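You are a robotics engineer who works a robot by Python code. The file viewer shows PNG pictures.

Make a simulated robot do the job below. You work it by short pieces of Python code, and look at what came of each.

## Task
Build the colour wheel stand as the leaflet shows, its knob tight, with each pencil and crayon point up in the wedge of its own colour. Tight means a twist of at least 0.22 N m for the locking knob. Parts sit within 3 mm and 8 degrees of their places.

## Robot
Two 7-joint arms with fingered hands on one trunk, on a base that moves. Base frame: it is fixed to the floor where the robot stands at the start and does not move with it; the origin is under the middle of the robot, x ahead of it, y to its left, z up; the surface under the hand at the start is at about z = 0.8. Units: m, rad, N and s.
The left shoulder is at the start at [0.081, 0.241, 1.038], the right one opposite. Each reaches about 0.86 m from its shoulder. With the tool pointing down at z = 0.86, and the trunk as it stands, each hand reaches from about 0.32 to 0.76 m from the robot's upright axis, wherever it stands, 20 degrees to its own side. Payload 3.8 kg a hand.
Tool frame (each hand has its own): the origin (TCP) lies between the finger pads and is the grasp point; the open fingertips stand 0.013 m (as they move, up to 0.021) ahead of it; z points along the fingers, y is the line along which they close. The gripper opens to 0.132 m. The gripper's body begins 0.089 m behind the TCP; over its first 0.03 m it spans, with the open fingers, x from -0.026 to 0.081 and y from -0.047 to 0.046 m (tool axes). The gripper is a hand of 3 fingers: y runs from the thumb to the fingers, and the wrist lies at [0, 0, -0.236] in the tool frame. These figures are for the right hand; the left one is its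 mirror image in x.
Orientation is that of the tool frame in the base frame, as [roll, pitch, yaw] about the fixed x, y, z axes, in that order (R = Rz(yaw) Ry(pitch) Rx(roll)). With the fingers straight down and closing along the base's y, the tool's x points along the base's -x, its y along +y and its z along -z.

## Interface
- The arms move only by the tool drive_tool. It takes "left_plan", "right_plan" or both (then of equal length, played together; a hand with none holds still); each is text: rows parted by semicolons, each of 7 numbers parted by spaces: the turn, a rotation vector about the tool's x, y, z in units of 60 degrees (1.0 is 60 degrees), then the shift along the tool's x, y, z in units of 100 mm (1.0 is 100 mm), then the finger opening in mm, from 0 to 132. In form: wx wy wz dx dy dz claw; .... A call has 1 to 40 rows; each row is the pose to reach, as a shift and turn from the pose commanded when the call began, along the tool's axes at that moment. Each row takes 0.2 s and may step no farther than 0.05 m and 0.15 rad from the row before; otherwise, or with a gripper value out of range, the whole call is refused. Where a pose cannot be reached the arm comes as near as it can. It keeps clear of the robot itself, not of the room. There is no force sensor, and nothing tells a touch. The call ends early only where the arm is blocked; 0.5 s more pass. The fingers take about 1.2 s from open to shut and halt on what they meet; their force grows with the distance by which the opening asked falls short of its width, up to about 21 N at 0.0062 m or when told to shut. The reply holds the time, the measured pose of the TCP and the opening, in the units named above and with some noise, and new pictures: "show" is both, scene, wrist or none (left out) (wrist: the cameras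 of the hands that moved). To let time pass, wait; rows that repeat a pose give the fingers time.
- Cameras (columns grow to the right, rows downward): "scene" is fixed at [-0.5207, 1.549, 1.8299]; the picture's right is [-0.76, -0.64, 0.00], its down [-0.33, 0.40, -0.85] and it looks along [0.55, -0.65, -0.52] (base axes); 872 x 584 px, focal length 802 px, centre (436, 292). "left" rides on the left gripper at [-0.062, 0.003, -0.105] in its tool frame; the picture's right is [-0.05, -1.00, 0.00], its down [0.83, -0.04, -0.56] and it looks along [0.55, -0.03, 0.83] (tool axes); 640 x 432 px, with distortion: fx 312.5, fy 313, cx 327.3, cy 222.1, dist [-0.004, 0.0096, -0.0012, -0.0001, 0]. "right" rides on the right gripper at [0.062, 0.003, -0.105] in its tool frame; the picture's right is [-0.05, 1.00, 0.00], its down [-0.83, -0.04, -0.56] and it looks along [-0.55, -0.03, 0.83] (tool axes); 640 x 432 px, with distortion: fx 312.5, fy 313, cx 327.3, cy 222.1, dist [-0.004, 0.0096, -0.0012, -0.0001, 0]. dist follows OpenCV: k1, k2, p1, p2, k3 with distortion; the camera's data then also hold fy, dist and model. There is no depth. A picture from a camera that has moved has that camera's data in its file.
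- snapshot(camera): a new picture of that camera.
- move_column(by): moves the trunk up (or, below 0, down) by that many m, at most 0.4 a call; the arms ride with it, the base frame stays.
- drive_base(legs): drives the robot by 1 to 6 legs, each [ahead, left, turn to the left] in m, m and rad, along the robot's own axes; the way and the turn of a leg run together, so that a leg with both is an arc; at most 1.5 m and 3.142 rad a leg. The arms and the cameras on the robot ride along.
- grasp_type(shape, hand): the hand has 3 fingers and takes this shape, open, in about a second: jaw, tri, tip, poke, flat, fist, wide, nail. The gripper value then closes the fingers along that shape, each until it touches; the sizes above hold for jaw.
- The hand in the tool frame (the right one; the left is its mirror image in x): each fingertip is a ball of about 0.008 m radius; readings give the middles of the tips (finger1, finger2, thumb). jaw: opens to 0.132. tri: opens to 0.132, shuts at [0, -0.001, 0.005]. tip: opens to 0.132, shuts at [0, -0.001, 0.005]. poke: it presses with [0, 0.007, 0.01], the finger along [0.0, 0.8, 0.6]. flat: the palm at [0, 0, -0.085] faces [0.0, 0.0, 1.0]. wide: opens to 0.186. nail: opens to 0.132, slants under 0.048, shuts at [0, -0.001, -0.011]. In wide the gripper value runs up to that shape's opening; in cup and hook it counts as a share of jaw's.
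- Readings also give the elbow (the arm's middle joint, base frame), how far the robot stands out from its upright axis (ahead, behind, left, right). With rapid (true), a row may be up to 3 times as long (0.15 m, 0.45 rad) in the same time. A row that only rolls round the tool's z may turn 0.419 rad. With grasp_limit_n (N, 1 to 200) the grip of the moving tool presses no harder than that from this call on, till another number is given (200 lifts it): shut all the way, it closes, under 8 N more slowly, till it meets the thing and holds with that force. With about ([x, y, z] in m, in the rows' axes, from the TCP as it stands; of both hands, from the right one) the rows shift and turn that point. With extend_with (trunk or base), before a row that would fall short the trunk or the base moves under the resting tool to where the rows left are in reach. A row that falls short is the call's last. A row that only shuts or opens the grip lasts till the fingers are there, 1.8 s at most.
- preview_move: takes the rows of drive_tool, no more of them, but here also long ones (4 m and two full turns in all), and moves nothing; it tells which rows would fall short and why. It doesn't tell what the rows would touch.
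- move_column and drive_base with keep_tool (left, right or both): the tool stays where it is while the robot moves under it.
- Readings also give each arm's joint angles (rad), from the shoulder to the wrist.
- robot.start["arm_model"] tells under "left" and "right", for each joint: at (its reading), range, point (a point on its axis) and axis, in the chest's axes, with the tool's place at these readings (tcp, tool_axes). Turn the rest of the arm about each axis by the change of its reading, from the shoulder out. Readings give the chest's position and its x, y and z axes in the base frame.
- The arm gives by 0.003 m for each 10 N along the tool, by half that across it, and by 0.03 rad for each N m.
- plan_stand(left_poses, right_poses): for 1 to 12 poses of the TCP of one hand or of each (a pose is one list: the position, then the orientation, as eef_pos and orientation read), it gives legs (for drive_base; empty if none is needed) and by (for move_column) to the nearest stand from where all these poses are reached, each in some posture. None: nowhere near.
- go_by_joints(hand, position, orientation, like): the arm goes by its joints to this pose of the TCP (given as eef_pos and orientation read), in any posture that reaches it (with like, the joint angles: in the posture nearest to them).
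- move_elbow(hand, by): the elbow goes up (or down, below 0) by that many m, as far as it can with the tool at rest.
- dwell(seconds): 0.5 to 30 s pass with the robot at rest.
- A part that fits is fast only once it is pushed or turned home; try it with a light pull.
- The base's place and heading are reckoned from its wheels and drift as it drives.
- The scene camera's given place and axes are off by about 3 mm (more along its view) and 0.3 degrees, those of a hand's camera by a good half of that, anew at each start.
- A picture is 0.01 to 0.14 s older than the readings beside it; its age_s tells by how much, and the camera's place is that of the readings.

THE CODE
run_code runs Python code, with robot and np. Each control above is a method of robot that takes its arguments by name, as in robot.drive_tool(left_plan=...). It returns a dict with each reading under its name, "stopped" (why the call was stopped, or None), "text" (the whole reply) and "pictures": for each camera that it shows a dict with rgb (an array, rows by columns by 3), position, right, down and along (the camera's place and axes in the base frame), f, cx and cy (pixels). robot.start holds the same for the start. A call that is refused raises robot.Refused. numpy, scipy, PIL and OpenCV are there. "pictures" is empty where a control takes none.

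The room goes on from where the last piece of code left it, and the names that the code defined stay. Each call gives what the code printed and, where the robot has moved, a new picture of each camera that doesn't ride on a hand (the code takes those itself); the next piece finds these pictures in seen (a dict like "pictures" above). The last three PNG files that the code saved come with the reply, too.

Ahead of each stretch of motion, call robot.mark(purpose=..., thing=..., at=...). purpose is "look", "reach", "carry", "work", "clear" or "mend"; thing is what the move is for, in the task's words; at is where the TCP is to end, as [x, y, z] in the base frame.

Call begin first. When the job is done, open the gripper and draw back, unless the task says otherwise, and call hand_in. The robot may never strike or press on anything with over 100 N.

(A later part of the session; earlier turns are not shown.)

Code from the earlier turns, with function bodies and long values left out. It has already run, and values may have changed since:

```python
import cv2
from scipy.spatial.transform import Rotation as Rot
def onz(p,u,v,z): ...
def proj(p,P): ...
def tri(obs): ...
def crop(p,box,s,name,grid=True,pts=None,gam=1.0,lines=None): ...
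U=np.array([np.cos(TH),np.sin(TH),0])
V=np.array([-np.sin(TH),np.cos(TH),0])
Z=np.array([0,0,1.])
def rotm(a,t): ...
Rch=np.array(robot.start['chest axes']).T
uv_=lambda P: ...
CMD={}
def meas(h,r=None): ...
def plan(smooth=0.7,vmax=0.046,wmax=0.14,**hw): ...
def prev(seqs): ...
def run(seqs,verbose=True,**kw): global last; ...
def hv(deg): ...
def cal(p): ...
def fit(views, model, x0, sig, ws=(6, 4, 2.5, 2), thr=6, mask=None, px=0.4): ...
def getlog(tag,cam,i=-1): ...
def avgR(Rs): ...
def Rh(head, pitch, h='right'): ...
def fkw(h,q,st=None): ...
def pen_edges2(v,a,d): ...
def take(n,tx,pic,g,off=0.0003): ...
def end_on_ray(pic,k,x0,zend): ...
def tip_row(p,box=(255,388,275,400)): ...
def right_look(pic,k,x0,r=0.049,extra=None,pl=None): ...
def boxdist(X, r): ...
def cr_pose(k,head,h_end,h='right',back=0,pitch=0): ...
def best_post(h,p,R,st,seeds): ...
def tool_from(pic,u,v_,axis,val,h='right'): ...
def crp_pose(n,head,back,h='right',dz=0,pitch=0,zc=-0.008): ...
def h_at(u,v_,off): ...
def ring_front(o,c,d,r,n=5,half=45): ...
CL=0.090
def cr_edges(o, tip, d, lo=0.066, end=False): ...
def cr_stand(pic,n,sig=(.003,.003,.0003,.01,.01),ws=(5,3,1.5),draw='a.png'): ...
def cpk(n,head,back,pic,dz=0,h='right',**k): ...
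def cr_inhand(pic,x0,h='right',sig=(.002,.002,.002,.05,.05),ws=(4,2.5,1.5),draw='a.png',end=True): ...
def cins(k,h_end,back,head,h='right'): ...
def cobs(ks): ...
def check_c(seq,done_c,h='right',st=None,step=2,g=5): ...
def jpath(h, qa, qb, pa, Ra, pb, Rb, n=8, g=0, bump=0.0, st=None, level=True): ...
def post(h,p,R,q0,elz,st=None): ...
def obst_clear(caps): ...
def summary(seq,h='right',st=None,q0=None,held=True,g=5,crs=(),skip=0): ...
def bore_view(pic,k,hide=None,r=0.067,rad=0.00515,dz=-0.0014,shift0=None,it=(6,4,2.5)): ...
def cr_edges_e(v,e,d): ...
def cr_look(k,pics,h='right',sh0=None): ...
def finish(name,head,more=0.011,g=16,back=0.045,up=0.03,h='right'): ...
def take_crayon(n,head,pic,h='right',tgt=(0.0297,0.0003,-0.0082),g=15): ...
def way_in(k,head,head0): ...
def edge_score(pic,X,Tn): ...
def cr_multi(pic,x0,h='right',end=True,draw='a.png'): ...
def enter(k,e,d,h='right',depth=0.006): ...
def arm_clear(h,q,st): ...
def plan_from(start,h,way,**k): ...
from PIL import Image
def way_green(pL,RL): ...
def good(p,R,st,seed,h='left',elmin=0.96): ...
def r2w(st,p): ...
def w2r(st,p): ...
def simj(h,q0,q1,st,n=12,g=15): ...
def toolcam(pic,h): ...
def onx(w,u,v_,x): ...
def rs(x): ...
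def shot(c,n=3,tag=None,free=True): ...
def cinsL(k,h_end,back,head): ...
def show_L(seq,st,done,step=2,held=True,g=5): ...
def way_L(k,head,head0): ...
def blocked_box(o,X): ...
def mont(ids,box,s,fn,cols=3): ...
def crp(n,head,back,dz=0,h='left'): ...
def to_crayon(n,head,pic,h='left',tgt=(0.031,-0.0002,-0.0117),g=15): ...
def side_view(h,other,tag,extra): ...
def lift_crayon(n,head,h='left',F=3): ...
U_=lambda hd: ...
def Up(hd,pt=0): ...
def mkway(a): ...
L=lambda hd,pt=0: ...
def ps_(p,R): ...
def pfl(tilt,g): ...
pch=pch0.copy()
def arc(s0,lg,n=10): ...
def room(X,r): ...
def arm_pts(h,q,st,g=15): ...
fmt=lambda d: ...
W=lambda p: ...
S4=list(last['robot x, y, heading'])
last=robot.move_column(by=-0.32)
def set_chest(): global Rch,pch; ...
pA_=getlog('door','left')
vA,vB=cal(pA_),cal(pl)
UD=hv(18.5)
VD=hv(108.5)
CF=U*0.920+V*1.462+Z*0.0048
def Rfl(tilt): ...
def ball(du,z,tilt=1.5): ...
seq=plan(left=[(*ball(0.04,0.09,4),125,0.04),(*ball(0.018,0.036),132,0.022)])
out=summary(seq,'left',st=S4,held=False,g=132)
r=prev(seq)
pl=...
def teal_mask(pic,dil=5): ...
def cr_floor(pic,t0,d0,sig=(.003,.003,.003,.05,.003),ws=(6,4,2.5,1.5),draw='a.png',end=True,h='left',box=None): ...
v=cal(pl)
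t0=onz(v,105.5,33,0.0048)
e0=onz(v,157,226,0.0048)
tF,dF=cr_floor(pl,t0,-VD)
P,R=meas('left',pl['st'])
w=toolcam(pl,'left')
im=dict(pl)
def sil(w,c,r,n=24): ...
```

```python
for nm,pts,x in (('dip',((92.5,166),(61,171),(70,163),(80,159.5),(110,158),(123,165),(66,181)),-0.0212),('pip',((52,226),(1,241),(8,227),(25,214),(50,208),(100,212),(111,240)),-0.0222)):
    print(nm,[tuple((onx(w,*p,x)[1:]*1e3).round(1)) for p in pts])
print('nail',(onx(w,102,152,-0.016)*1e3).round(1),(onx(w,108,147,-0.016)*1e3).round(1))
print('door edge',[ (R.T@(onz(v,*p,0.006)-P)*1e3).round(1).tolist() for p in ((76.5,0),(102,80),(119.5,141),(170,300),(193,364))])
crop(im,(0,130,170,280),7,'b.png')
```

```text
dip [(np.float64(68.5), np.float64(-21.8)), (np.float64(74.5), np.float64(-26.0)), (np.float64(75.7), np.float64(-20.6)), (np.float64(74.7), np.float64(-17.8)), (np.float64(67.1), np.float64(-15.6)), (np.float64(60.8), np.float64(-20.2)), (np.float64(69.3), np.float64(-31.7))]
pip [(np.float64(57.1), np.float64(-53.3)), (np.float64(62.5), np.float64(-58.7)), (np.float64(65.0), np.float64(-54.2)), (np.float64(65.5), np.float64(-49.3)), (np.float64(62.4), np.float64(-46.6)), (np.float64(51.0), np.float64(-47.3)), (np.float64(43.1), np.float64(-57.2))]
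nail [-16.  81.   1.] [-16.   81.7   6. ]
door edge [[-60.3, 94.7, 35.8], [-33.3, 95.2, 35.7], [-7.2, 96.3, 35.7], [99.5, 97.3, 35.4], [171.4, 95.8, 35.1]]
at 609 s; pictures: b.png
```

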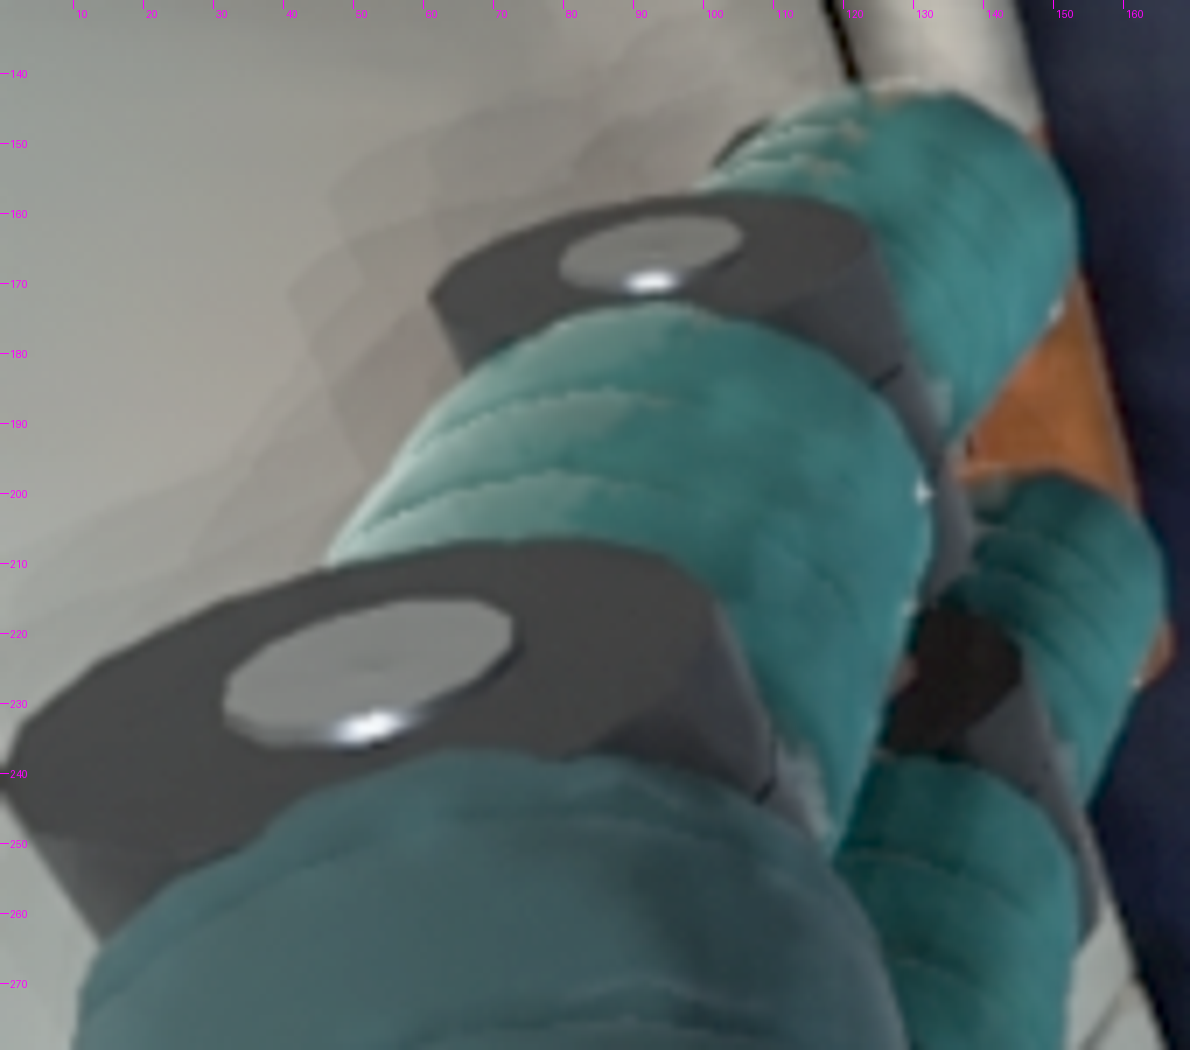

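```python
BZ=0.0035
def rel(pic,t,d):
    P,R=meas('left',pic['st']); tt,dd=R.T@(t-P),R.T@d; out=[]
    for x in (-0.012,0.012):
        c=tt+dd*(x-tt[0])/dd[0]; out.append((c[1]-0.074,c[2]-BZ))
    return np.array(out)
print(rel(pl,tF,dF)*1e3)
UD=hv(17.5); VD=hv(107.5)
p0,R0_,_=CMD['left']; P,R=meas('left',pl['st'])
bc=P+R@[0,0.074,BZ]; cm=tF-dF*0.052; tgt=cm-UD*0.0033+Z*0.0109
Dr=rotm(Z,np.radians(-1.2)); R1=Dr@R0_; p1=p0+(tgt-bc)+(R0_-R1)@[0,0.074,BZ]; print(((tgt-bc)*1e3).round(1))
robot.mark(purpose='mend',thing='orange crayon',at=[float(x) for x in p1])
run({'left':[(p1-UD*0.006+Z*0.014,R1,132),(p1-UD*0.001+Z*0.008,R1,132),(p1+Z*0.003,R1,132),(p1,R1,132)]})
pl=shot('left',6,'door4',free=False); tF,dF=cr_floor(pl,tF,dF); print((rel(pl,tF,dF)*1e3).round(1),np.array(last['left_fingertips']))
im=dict(pl); im['rgb']=(255*(pl['rgb']/255.)**0.6).astype(np.uint8); crop(im,(50,40,220,270),5,'b.png')
```

```text
[[15.8683 33.6964]
 [16.4372 33.6336]]
[ 12.8   5.8 -22.2]
left t=609.9 pos [0.37   1.6461 0.0171] err mm [ 1.4 -1.4  0.3] rot deg [-0.1  -0.84 -0.1 ] grip 0.1315 q [  1.  30.  14.  68.  56. -34.  30.]
tip [0.9214 1.4093 0.0048] az -72.01 slope -0.75 51 0.29 | in tool: tip [-51.8  78.2  16.1] end [38.2 76.9 14.3]
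[[ 3.7 11.8]
 [ 3.3 11.3]] [[-0.0124  0.0742  0.0053]
 [ 0.0126  0.0723  0.0049]
 [ 0.     -0.0748  0.0055]]
at 610 s; pictures: scene, a.png, b.png
```

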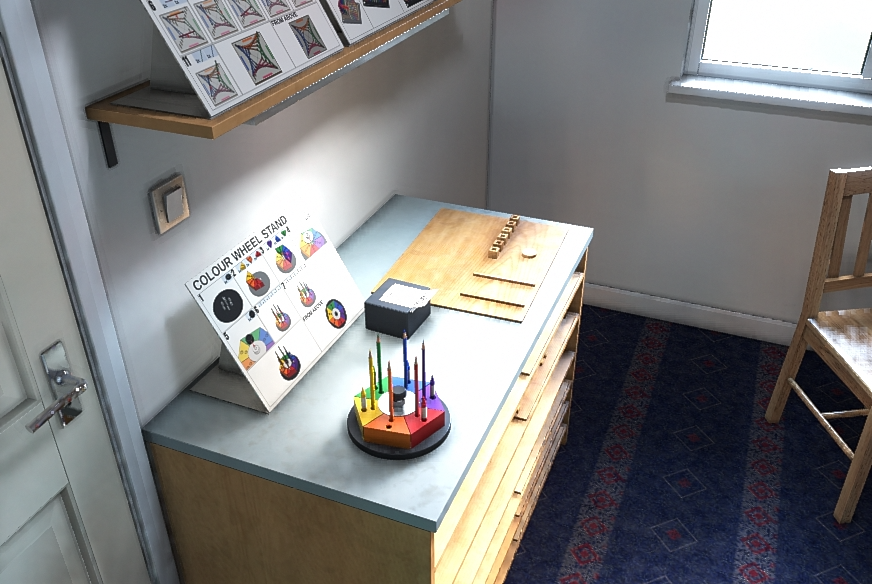

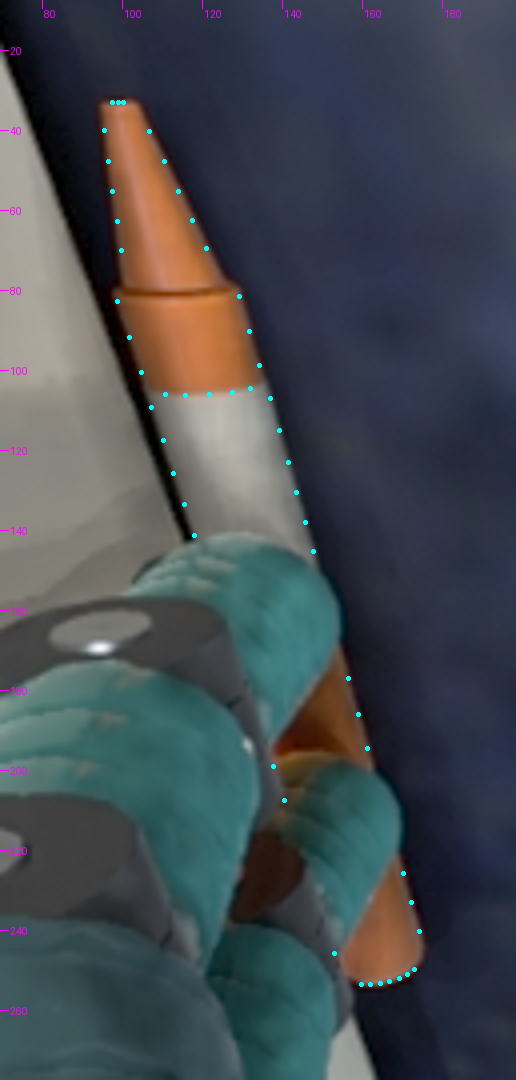

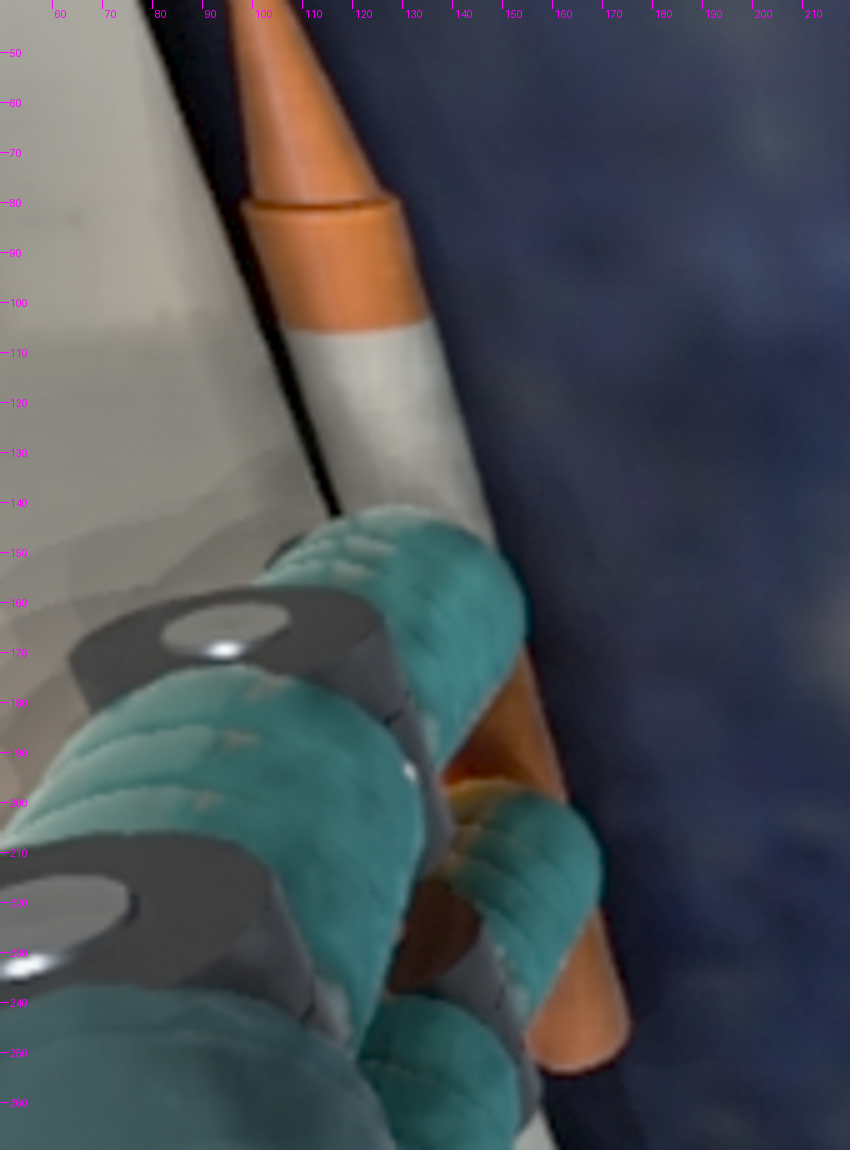

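```python
p0,R0_,_=CMD['left']
run({'left':[(p0-UD*a*1e-3-Z*b*1e-3,R0_,132) for a,b in ((2.5,1.0),(5.5,1.9),(8.5,2.8),(11.5,3.1),(14.5,0.5),(16,-6))]})
pl=shot('left',6,'door5'); im=dict(pl); im['rgb']=(255*(pl['rgb']/255.)**0.6).astype(np.uint8); Image.fromarray(im['rgb']).resize((1280,864),Image.BICUBIC).save('b.png')
```

```text
left t=611.7 pos [0.3554 1.6403 0.0232] err mm [ 2.1 -2.4  0.4] rot deg [-0.07 -0.35 -0.04] grip 0.1321 q [ -0.  28.  13.  72.  52. -35.  34.]
at 612 s; pictures: scene, b.png
```

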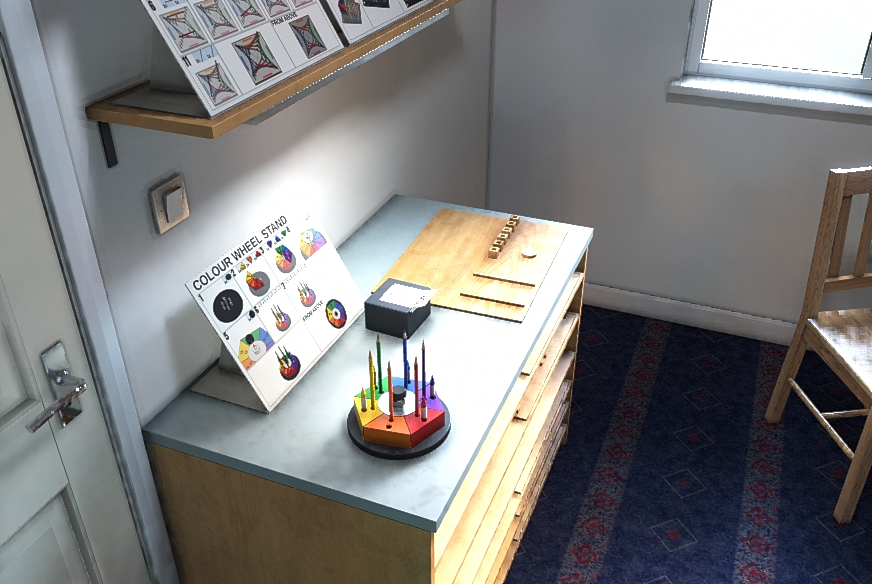

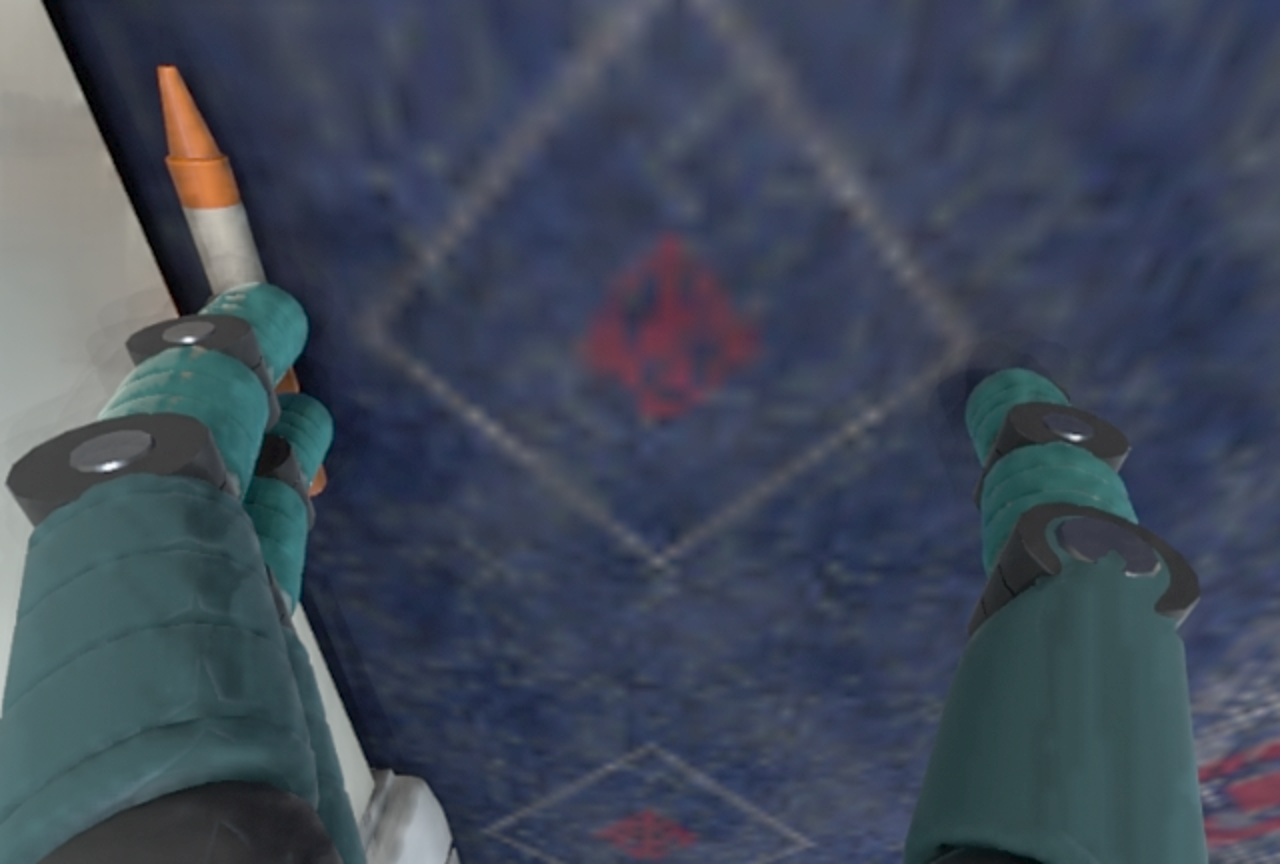

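```python
v=cal(pl); t0=onz(v,84,33.5,0.0048); e0=onz(v,150,246,0.0048); d0=(t0-e0)/np.linalg.norm(t0-e0)
tF,dF=cr_floor(pl,t0,d0,ws=(4,2.5,1.5)); print((rel(pl,tF,dF)*1e3).round(1))
def door_gap(pic,t,d,pts):
    v=cal(pic); A=np.array([onz(v,*p,0.006) for p in pts]); f=np.polyfit(A@V,A@U,1)
    return [round(float((np.polyval(f,(t-d*s)@V)-(t-d*s)@U)*1e3),1) for s in (0.02,0.04,0.064,0.09)],f
print(door_gap(pl,tF,dF,((22,0),(55,80),(88,157),(160,327),(184,385))))
```

```text
tip [0.9134 1.4101 0.0057] az -72.05 slope -0.82 44 0.4 | in tool: tip [-51.2  86.1  19.9] end [38.7 85.1 18.4]
[[11.7 15.7]
 [11.4 15.3]]
([15.9, 15.7, 15.5, 15.2], array([-0.0219,  0.9605]))
at 612 s; pictures: a.png
```

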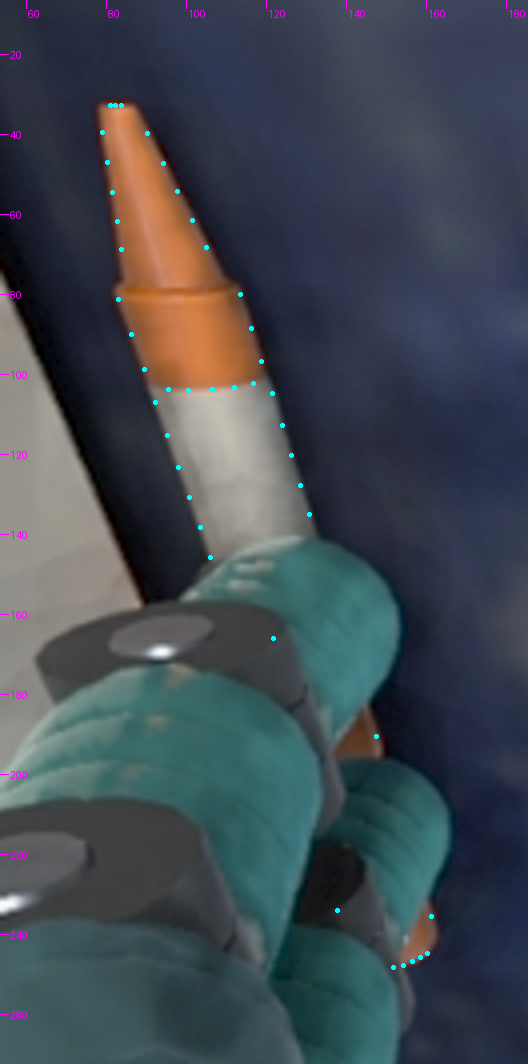

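```python
def stroke(pic,t,d,behind,path,over=0.0165):
    p0,R0_,_=CMD['left']; P,R=meas('left',pic['st']); bc=P+R@[0,0.074,BZ]
    cm=t-d*0.052; cm[2]=ZC; n=np.cross(d,Z); n*=np.sign(n@UD)
    ax=R@np.array([-1.,0,0]); yaw=np.arctan2(np.cross(ax,d)[2],ax@d); R1=rotm(Z,yaw)@R0_
    at=lambda a,hh: p0+(cm-n*a+Z*hh-bc)+(R0_-R1)@[0,0.074,BZ]
    a0=(cm-bc)@n; print('from',round(a0*1e3,1),'yaw %.1f'%np.degrees(yaw))
    k=max(2,int(np.ceil((a0+behind)/0.014)))
    rows=[(at(a0+(-behind-a0)*s,over),R1,132) for s in np.linspace(0,1,k+1)[1:]]+[(at(a*1e-3,hh*1e-3),R1,132) for a,hh in path]
    run({'left':rows})
    p=shot('left',6,'stroke'); im=(255*(p['rgb']/255.)**0.6).astype(np.uint8); Image.fromarray(im).resize((1280,864),Image.BICUBIC).save('b.png'); return p
ZC=0.0046
pl=stroke(pl,tF,dF,0.0035,[(-3.5,13),(-3.5,10.9),(-1,11.0),(6,11.2),(14,10.2),(22,8.4),(30,9),(36,13),(38,17)])
```

```text
from 12.0 yaw 0.7
left t=614.2 pos [0.33   1.6323 0.0229] err mm [ 1.3 -2.1  0.1] rot deg [-0.14 -0.31 -0.21] grip 0.132 q [ -2.  25.  13.  75.  47. -35.  37.]
at 614 s; pictures: scene, b.png
```

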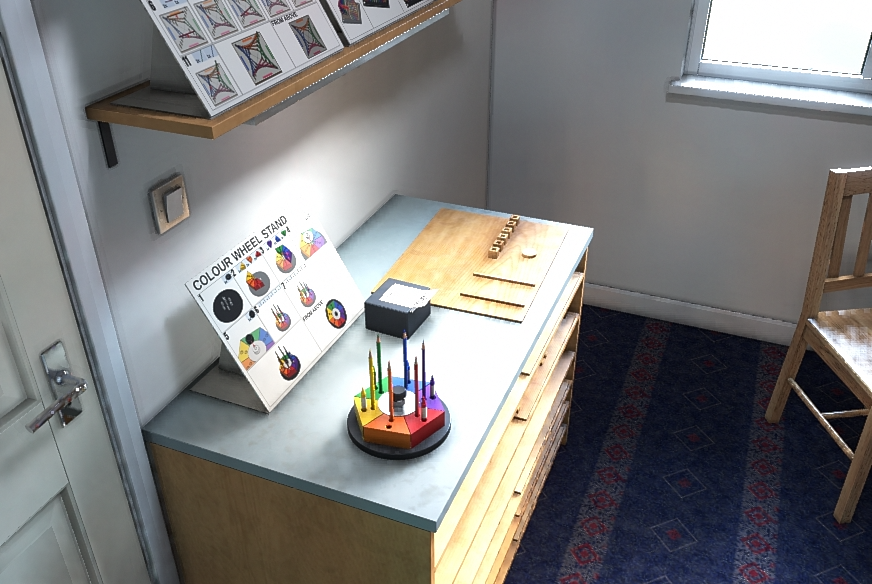

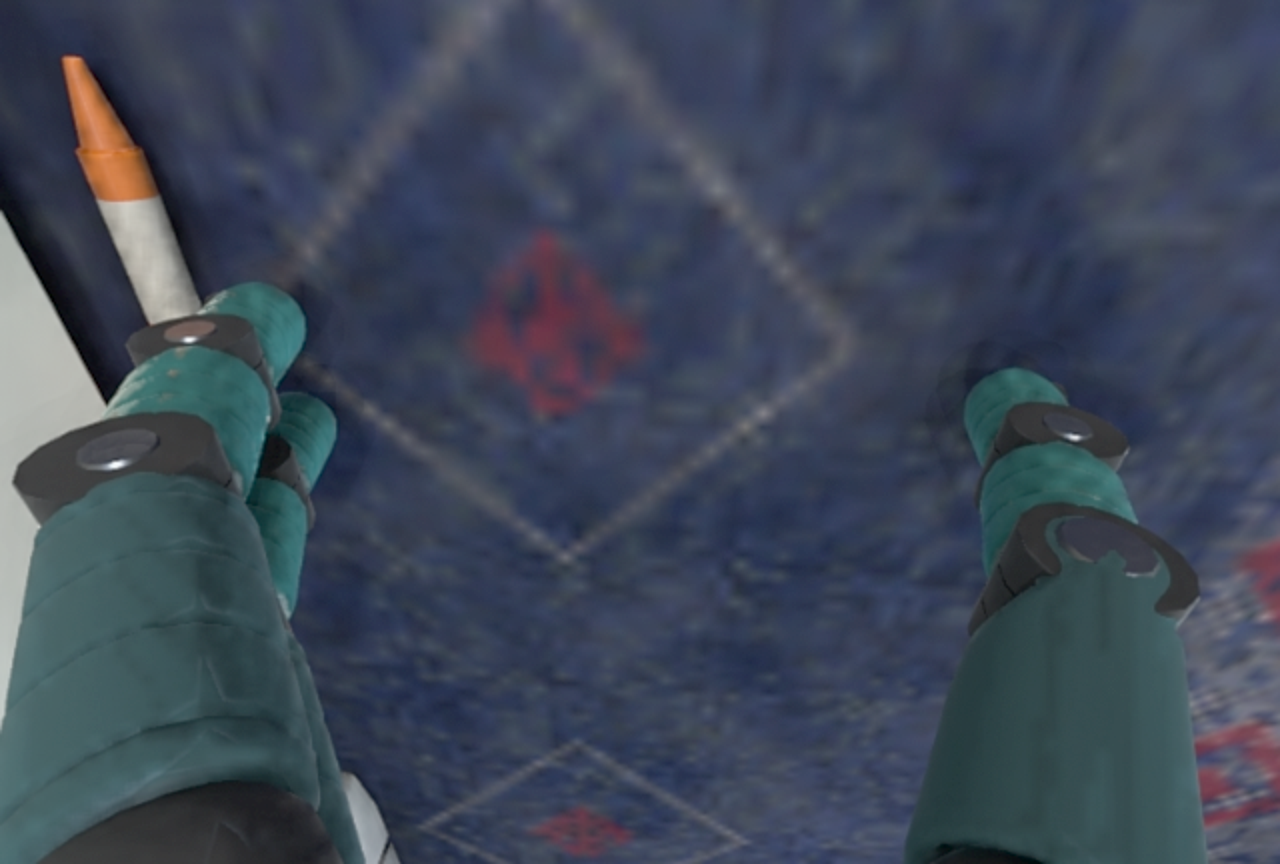

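```python
def refit(pic,tip_px,other_px,**k):
    v=cal(pic); t0=onz(v,*tip_px,0.0048); e0=onz(v,*other_px,0.0048); d0=(t0-e0)/np.linalg.norm(t0-e0)
    return cr_floor(pic,t0,d0,ws=(4,2.5,1.5),sig=(.003,.003,.0007,.05,.001),**k)
tF,dF=refit(pl,(36,28.5),(84,150),end=False); print((rel(pl,tF,dF)*1e3).round(1)); print(door_gap(pl,tF,dF,((0,105),(25,152),(53,204),(177,387))))
```

```text
tip [0.9035 1.4103 0.0052] az -72.35 slope 0.00 47 0.38 | in tool: tip [-51.6 102.   20.5] end [ 38.4 102.3  20.3]
[[28.1 16.9]
 [28.2 16.8]]
([28.4, 25.8, 22.5, 19.0], array([-0.1406,  1.1329]))
at 614 s; pictures: a.png
```

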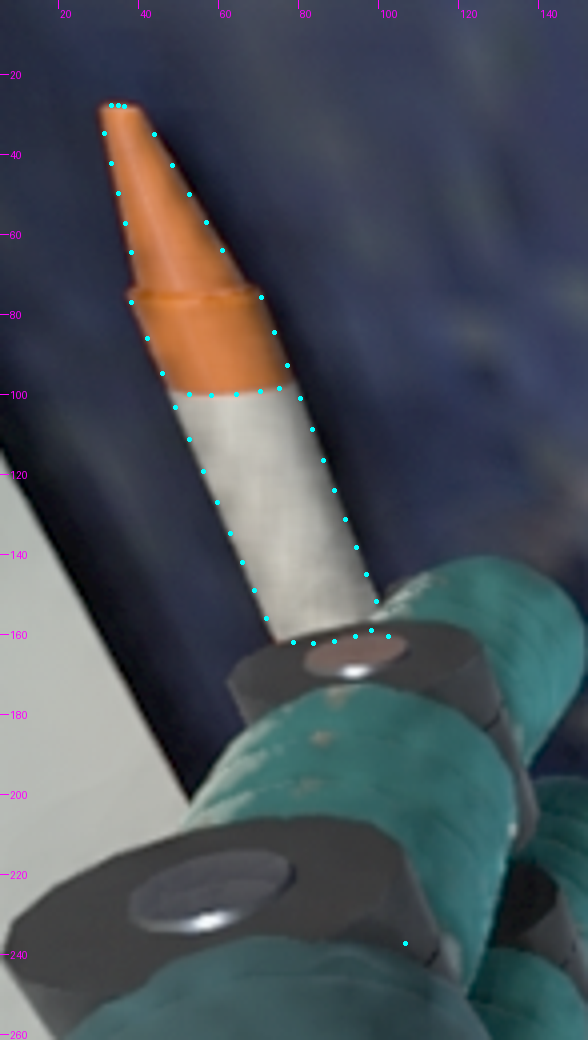

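```python
p0,R0_,_=CMD['left']; P,R=meas('left',pl['st']); print('tilt now',np.degrees(np.arcsin(R[2,1])))
R1=Rot.from_rotvec(VD*np.radians(1.3)).as_matrix()@R0_; print(np.degrees(np.arcsin(R1[2,1])))
bc=P+R@[0,0.074,BZ]; cm=tF-dF*0.052; cm[2]=0.0048; n=np.cross(dF,Z); n*=np.sign(n@UD)
at=lambda a,hh: p0+(cm-n*a*1e-3+Z*hh*1e-3-bc)+(R0_-R1)@[0,0.074,BZ]
run({'left':[(at(a,hh),R1,132) for a,hh in ((17,17),(5,17),(-6,16),(-11.5,12),(-12.3,8),(-12.3,5.6),(-9.5,5.6),(-6.5,5.6))]})
pl=shot('left',6,'rake',free=False); tF,dF=cr_floor(pl,tF-n*0.004,dF,ws=(8,5,3,1.5),sig=(.003,.003,.0007,.05,.001)); print((rel(pl,tF,dF)*1e3).round(1),np.array(last['left_fingertips']))
im=dict(pl); im['rgb']=(255*(pl['rgb']/255.)**0.6).astype(np.uint8); crop(im,(50,20,250,280),4,'b.png')
```

```text
tilt now 1.701105984916431
0.20004648211961415
left t=616.3 pos [0.3637 1.6432 0.0131] err mm [ 1.6 -2.3 -0.6] rot deg [-0.16 -0.3   0.08] grip 0.132 q [  2.  30.  13.  67.  58. -36.  30.]
tip [0.9009 1.409  0.0054] az -73.78 slope -0.00 29 0.91 | in tool: tip [-52.6  64.7   8.9] end [37.3 67.7  8.6]
[[-7.9  5.3]
 [-7.1  5.2]] [[-0.0128  0.0741  0.0062]
 [ 0.0121  0.073   0.0053]
 [-0.0002 -0.0753  0.0041]]
at 616 s; pictures: scene, a.png, b.png
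```

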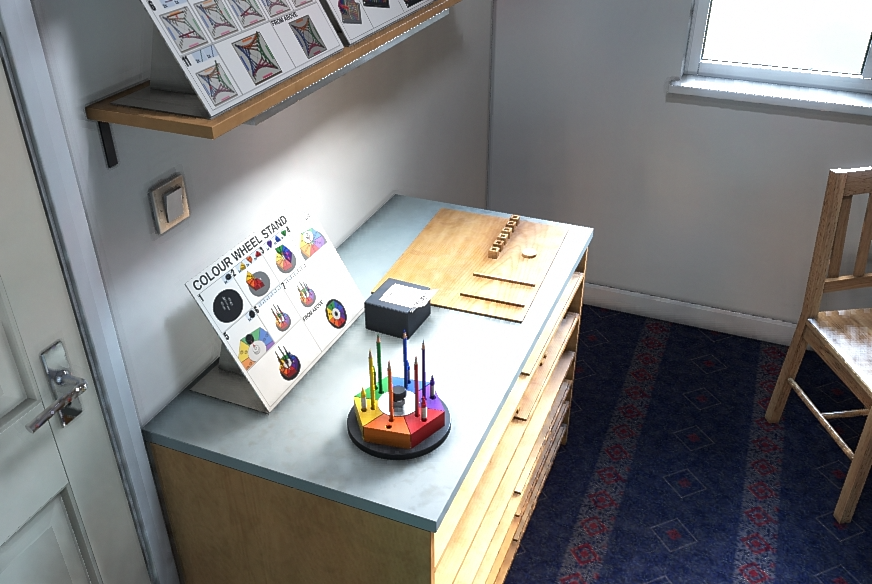

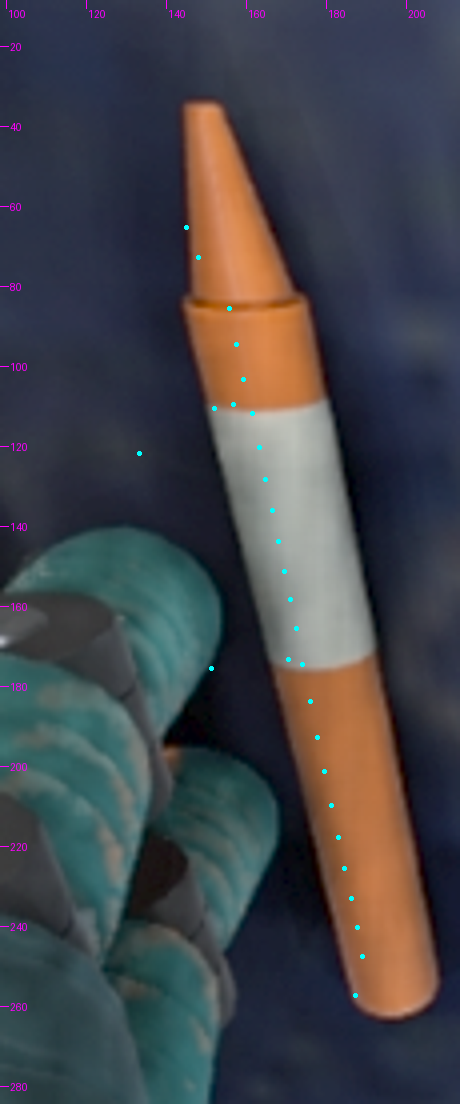

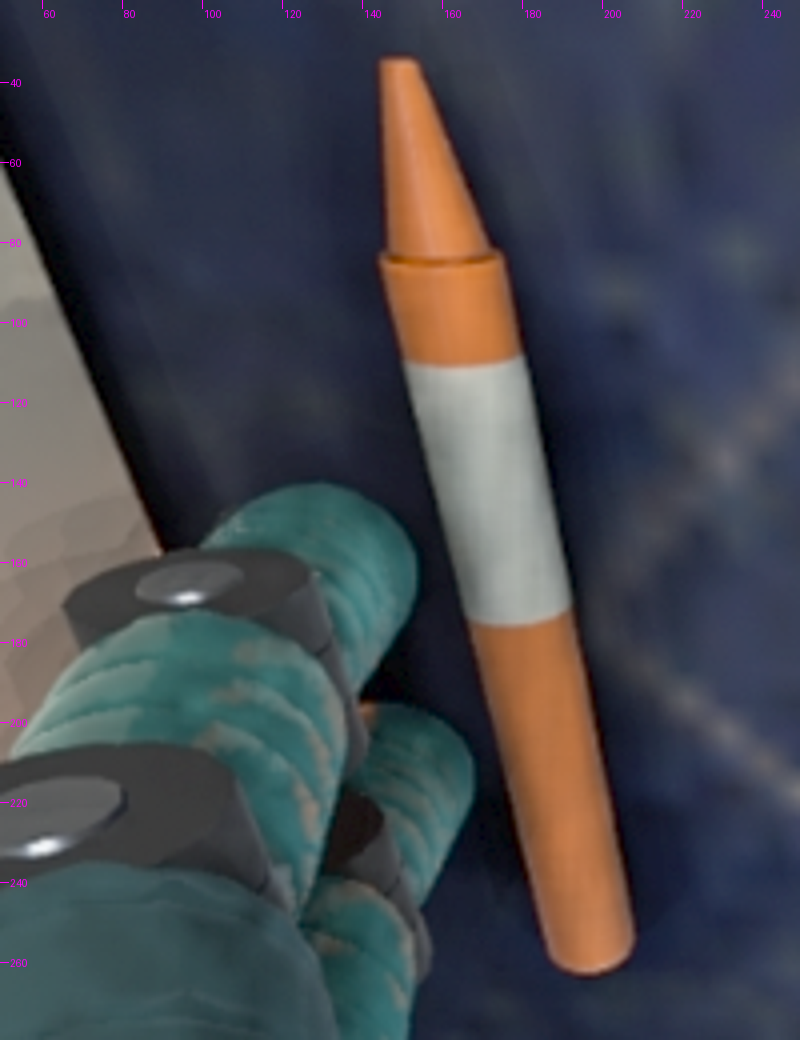

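```python
tF,dF=refit(pl,(149,34.5),(196,256)); print((rel(pl,tF,dF)*1e3).round(1))
p0,R0_,_=CMD['left']
run({'left':[(p0-UD*a*1e-3,R0_,132) for a in (3,8,14,21,28,35,41,46,49)]})
pl=shot('left',6,'rake2'); im=(255*(pl['rgb']/255.)**0.6).astype(np.uint8); Image.fromarray(im).resize((1280,864),Image.BICUBIC).save('b.png')
```

```text
tip [0.8946 1.4087 0.0049] az -72.09 slope -0.93 72 0.23 | in tool: tip [-52.9  58.4   9.4] end [37.1 58.7  7.6]
[[-15.4   5.1]
 [-15.4   4.6]]
left t=618.6 pos [0.3173 1.6289 0.0132] err mm [ 1.9 -1.9 -0.5] rot deg [-0.16 -0.3   0.08] grip 0.1304 q [ -1.  25.  12.  74.  49. -35.  36.]
at 619 s; pictures: scene, a.png, b.png
```

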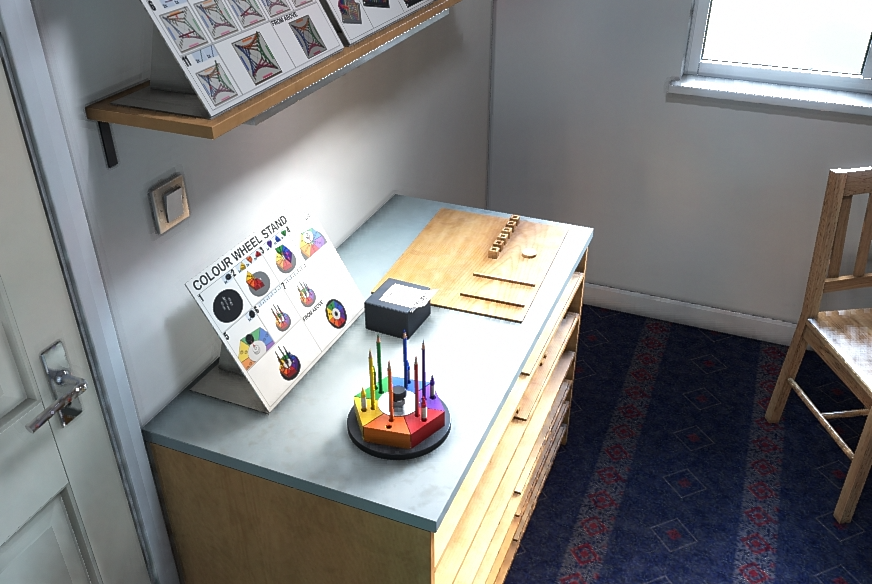

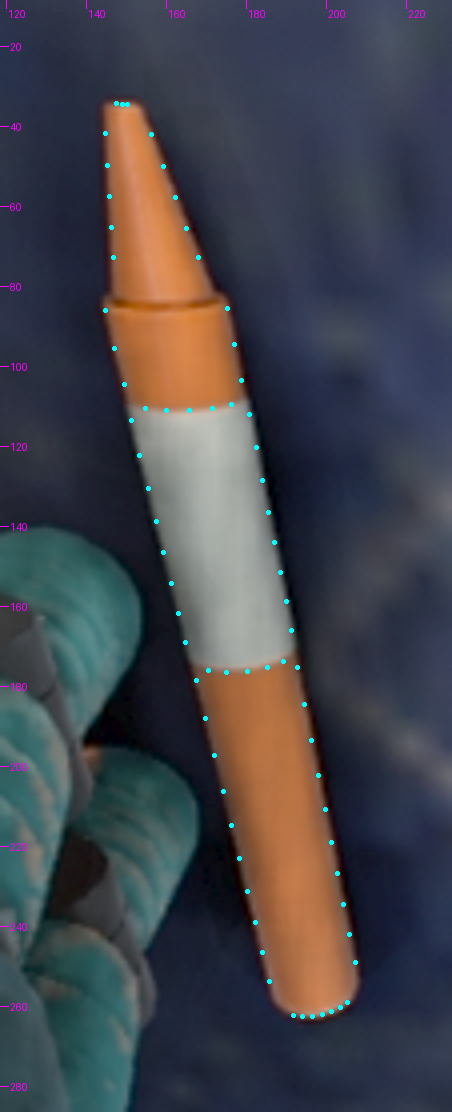

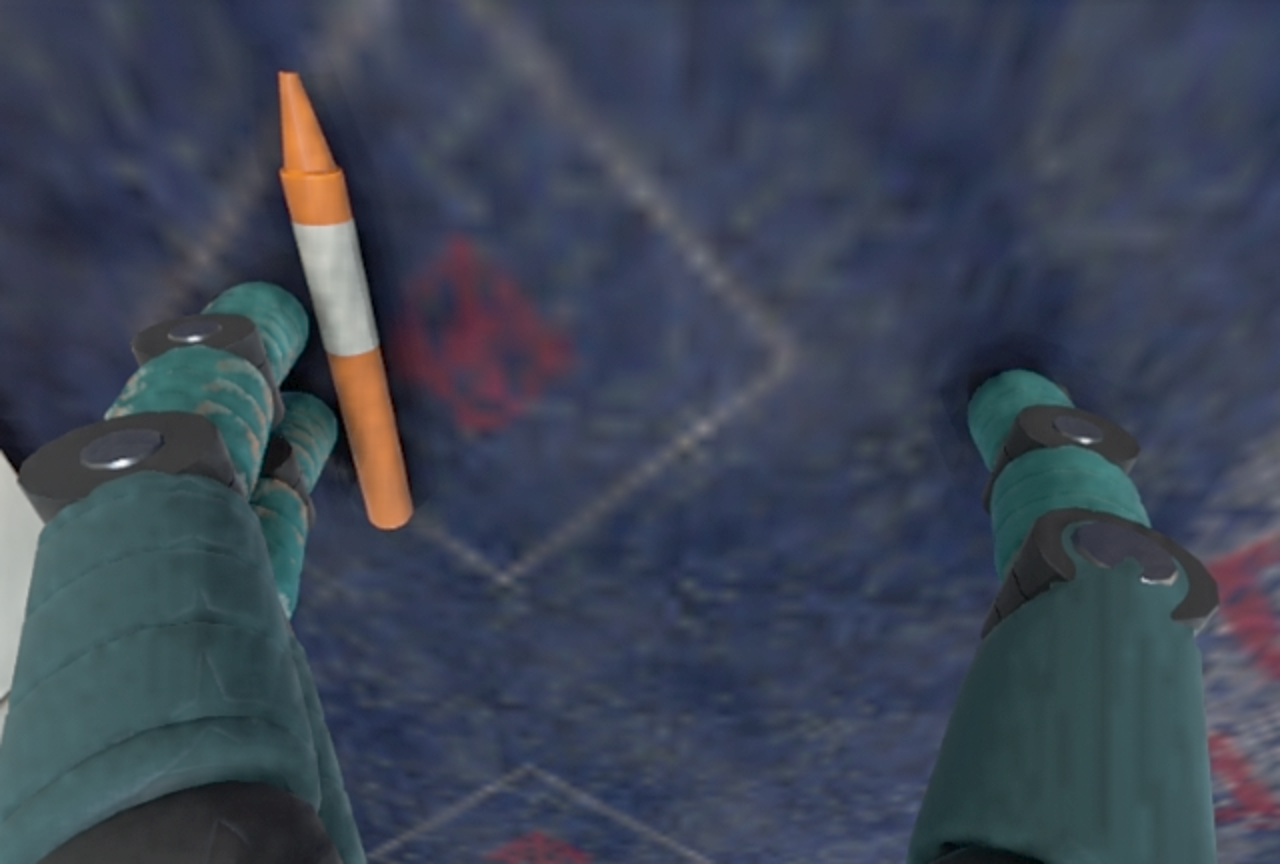

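```python
tF,dF=refit(pl,(144,36),(195,257)); print(uv_(tF))
p0,R0_,_=CMD['left']; P,R=meas('left',pl['st'])
ax=R@np.array([-1.,0,0]); dh_=dF*[1,1,0]; dh_/=np.linalg.norm(dh_); hdF=np.degrees(np.arctan2(dh_[1],dh_[0]))
Rw=Rh(hdF,90,'left'); R1=Rw@R.T@R0_     # commanded so that the measured tool comes out square
gp=tF-dh_*0.031; gp[2]=0.0048
def gpose(zc): return p0+(gp-Rw@[0,-0.0002,zc]-P),R1
pf,_=gpose(0.002); print((pf-p0).round(4),hdF)
rows=[]
for s,z,g in ((0,0.008,125),(0.05,0.014,100),(0.15,0.015,72),(0.33,0.014,45),(0.55,0.010,24),(0.78,0.004,20),(0.94,-0.002,20),(1,None,20)):
    p=p0+(pf-p0)*s; p[2]=pf[2] if z is None else max(p0[2]+z,pf[2]); rows.append((p,R1,g))
robot.mark(purpose='mend',thing='orange crayon',at=[float(x) for x in gpose(-0.0088)[0]])
run({'left':rows})
pl=shot('left',6,'pre'); tF,dF=cr_floor(pl,tF,dF,ws=(8,5,3,1.5),sig=(.003,.003,.0007,.05,.001)); print(np.array(last['left_fingertips']))
im=(255*(pl['rgb']/255.)**0.6).astype(np.uint8); Image.fromarray(im).resize((1280,864),Image.BICUBIC).save('b.png')
```

```text
tip [0.8471 1.4094 0.0067] az -72.27 slope -0.03 72 0.43 | in tool: tip [-53.   59.1   7.1] end [37.  59.6  6.8]
[0.8471 1.4094 0.0067]
[ 0.0634 -0.0025 -0.0065] -72.2699275769376
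left t=620.7 pos [0.3815 1.6255 0.0071] err mm [ 2.8 -2.8 -0.1] rot deg [-0.11 -0.52 -0.08] grip 0.0268 q [  6.  31.  13.  65.  56. -37.  31.]
tip [0.8468 1.4093 0.0052] az -72.14 slope -0.04 70 0.38 | in tool: tip [-30.4  -0.6   1.7] end [59.6 -0.9  1.5]
[[-0.0118  0.0204 -0.0115]
 [ 0.0129  0.0189 -0.0109]
 [-0.0003 -0.0273 -0.0119]]
at 621 s; pictures: scene, a.png, b.png
```

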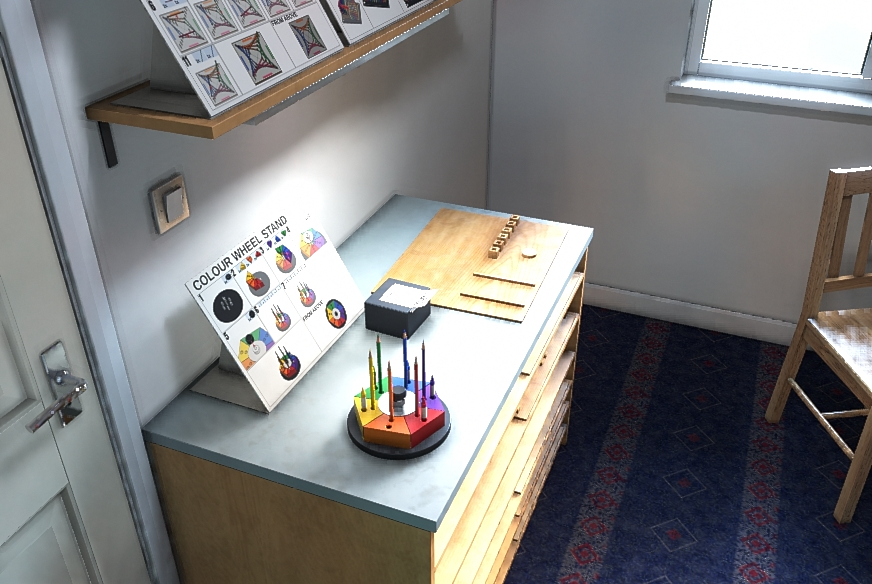

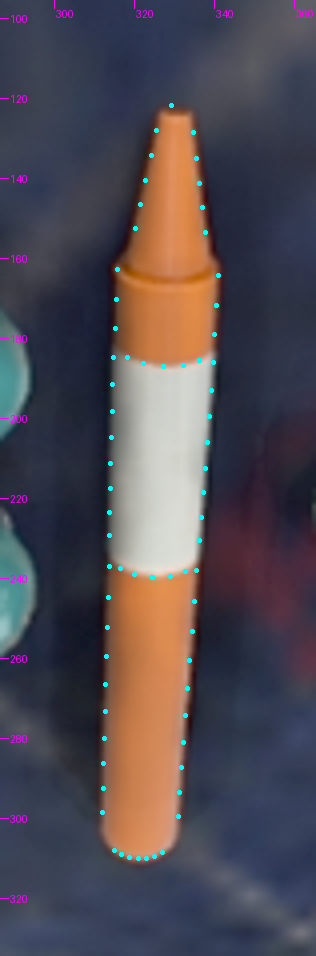

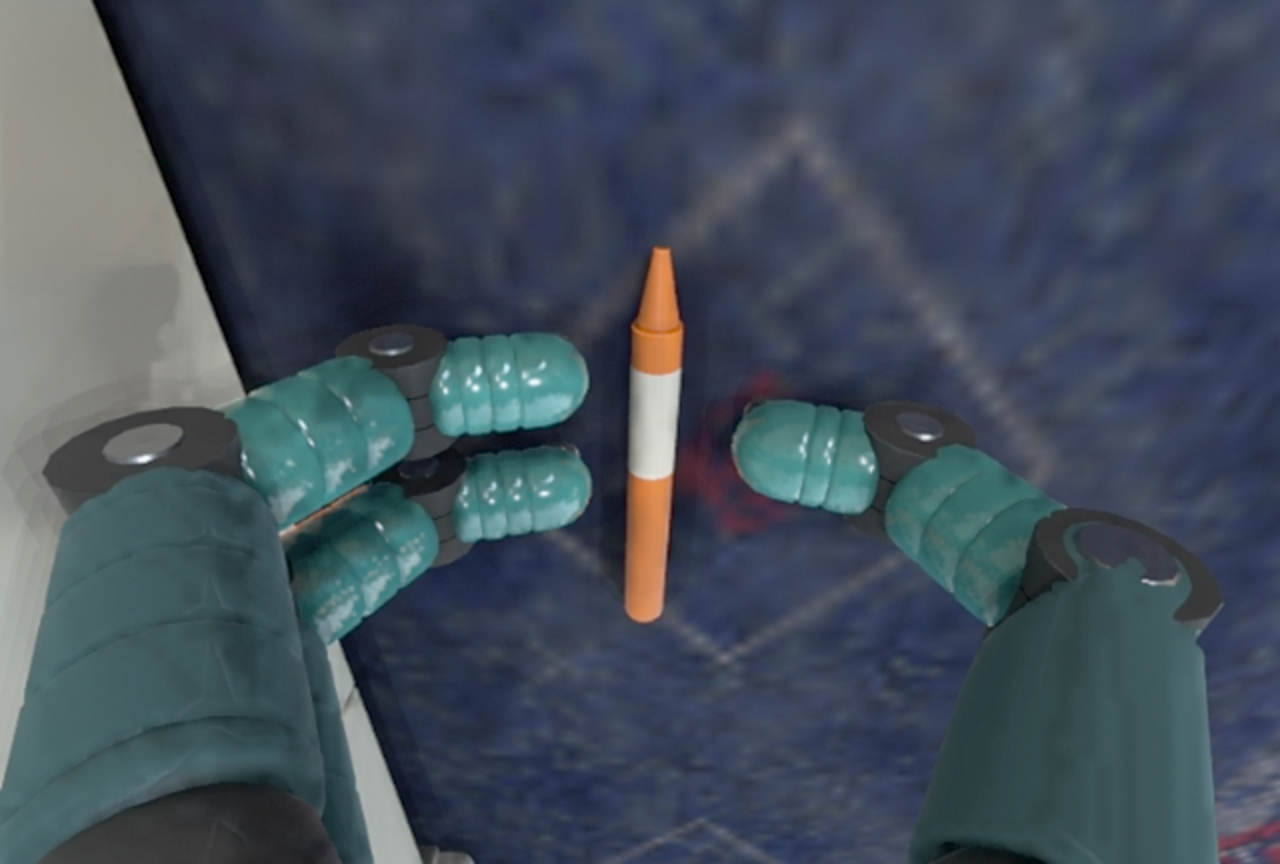

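```python
p0,R0_,_=CMD['left']; P,R=meas('left',pl['st']); c=R.T@(tF-dF*0.031-P); print((c*1e3).round(1))
dp=R@np.array([c[0]+0.0,c[1]+0.0006,c[2]+0.0087])
run({'left':[(p0+dp*[1,1,s],R0_,15) for s in (0.35,0.7,0.92,1)]})
pl=shot('left',6,'pre2',free=False); tF,dF=cr_floor(pl,tF,dF,ws=(5,3,1.5),sig=(.002,.002,.002,.03,.01)); print(np.array(last['left_fingertips']))
im=dict(pl); im['rgb']=(255*(pl['rgb']/255.)**0.6).astype(np.uint8); crop(im,(230,130,430,340),5,'b.png')
```

```text
[ 0.6 -0.7  1.6]
left t=622.0 pos [ 0.3795  1.6266 -0.0031] err mm [ 1.  -2.2  0. ] rot deg [-0.11 -0.52 -0.08] grip 0.0156 q [  7.  30.  13.  61.  57. -36.  29.]
tip [0.8467 1.4093 0.0047] az -72.19 slope -0.59 72 0.38 | in tool: tip [-31.2   0.8  -7.9] end [58.8  0.5 -9.1]
[[-0.0124  0.0149 -0.0115]
 [ 0.0119  0.0144 -0.0117]
 [ 0.0003 -0.0171 -0.0116]]
at 622 s; pictures: scene, a.png, b.png
```

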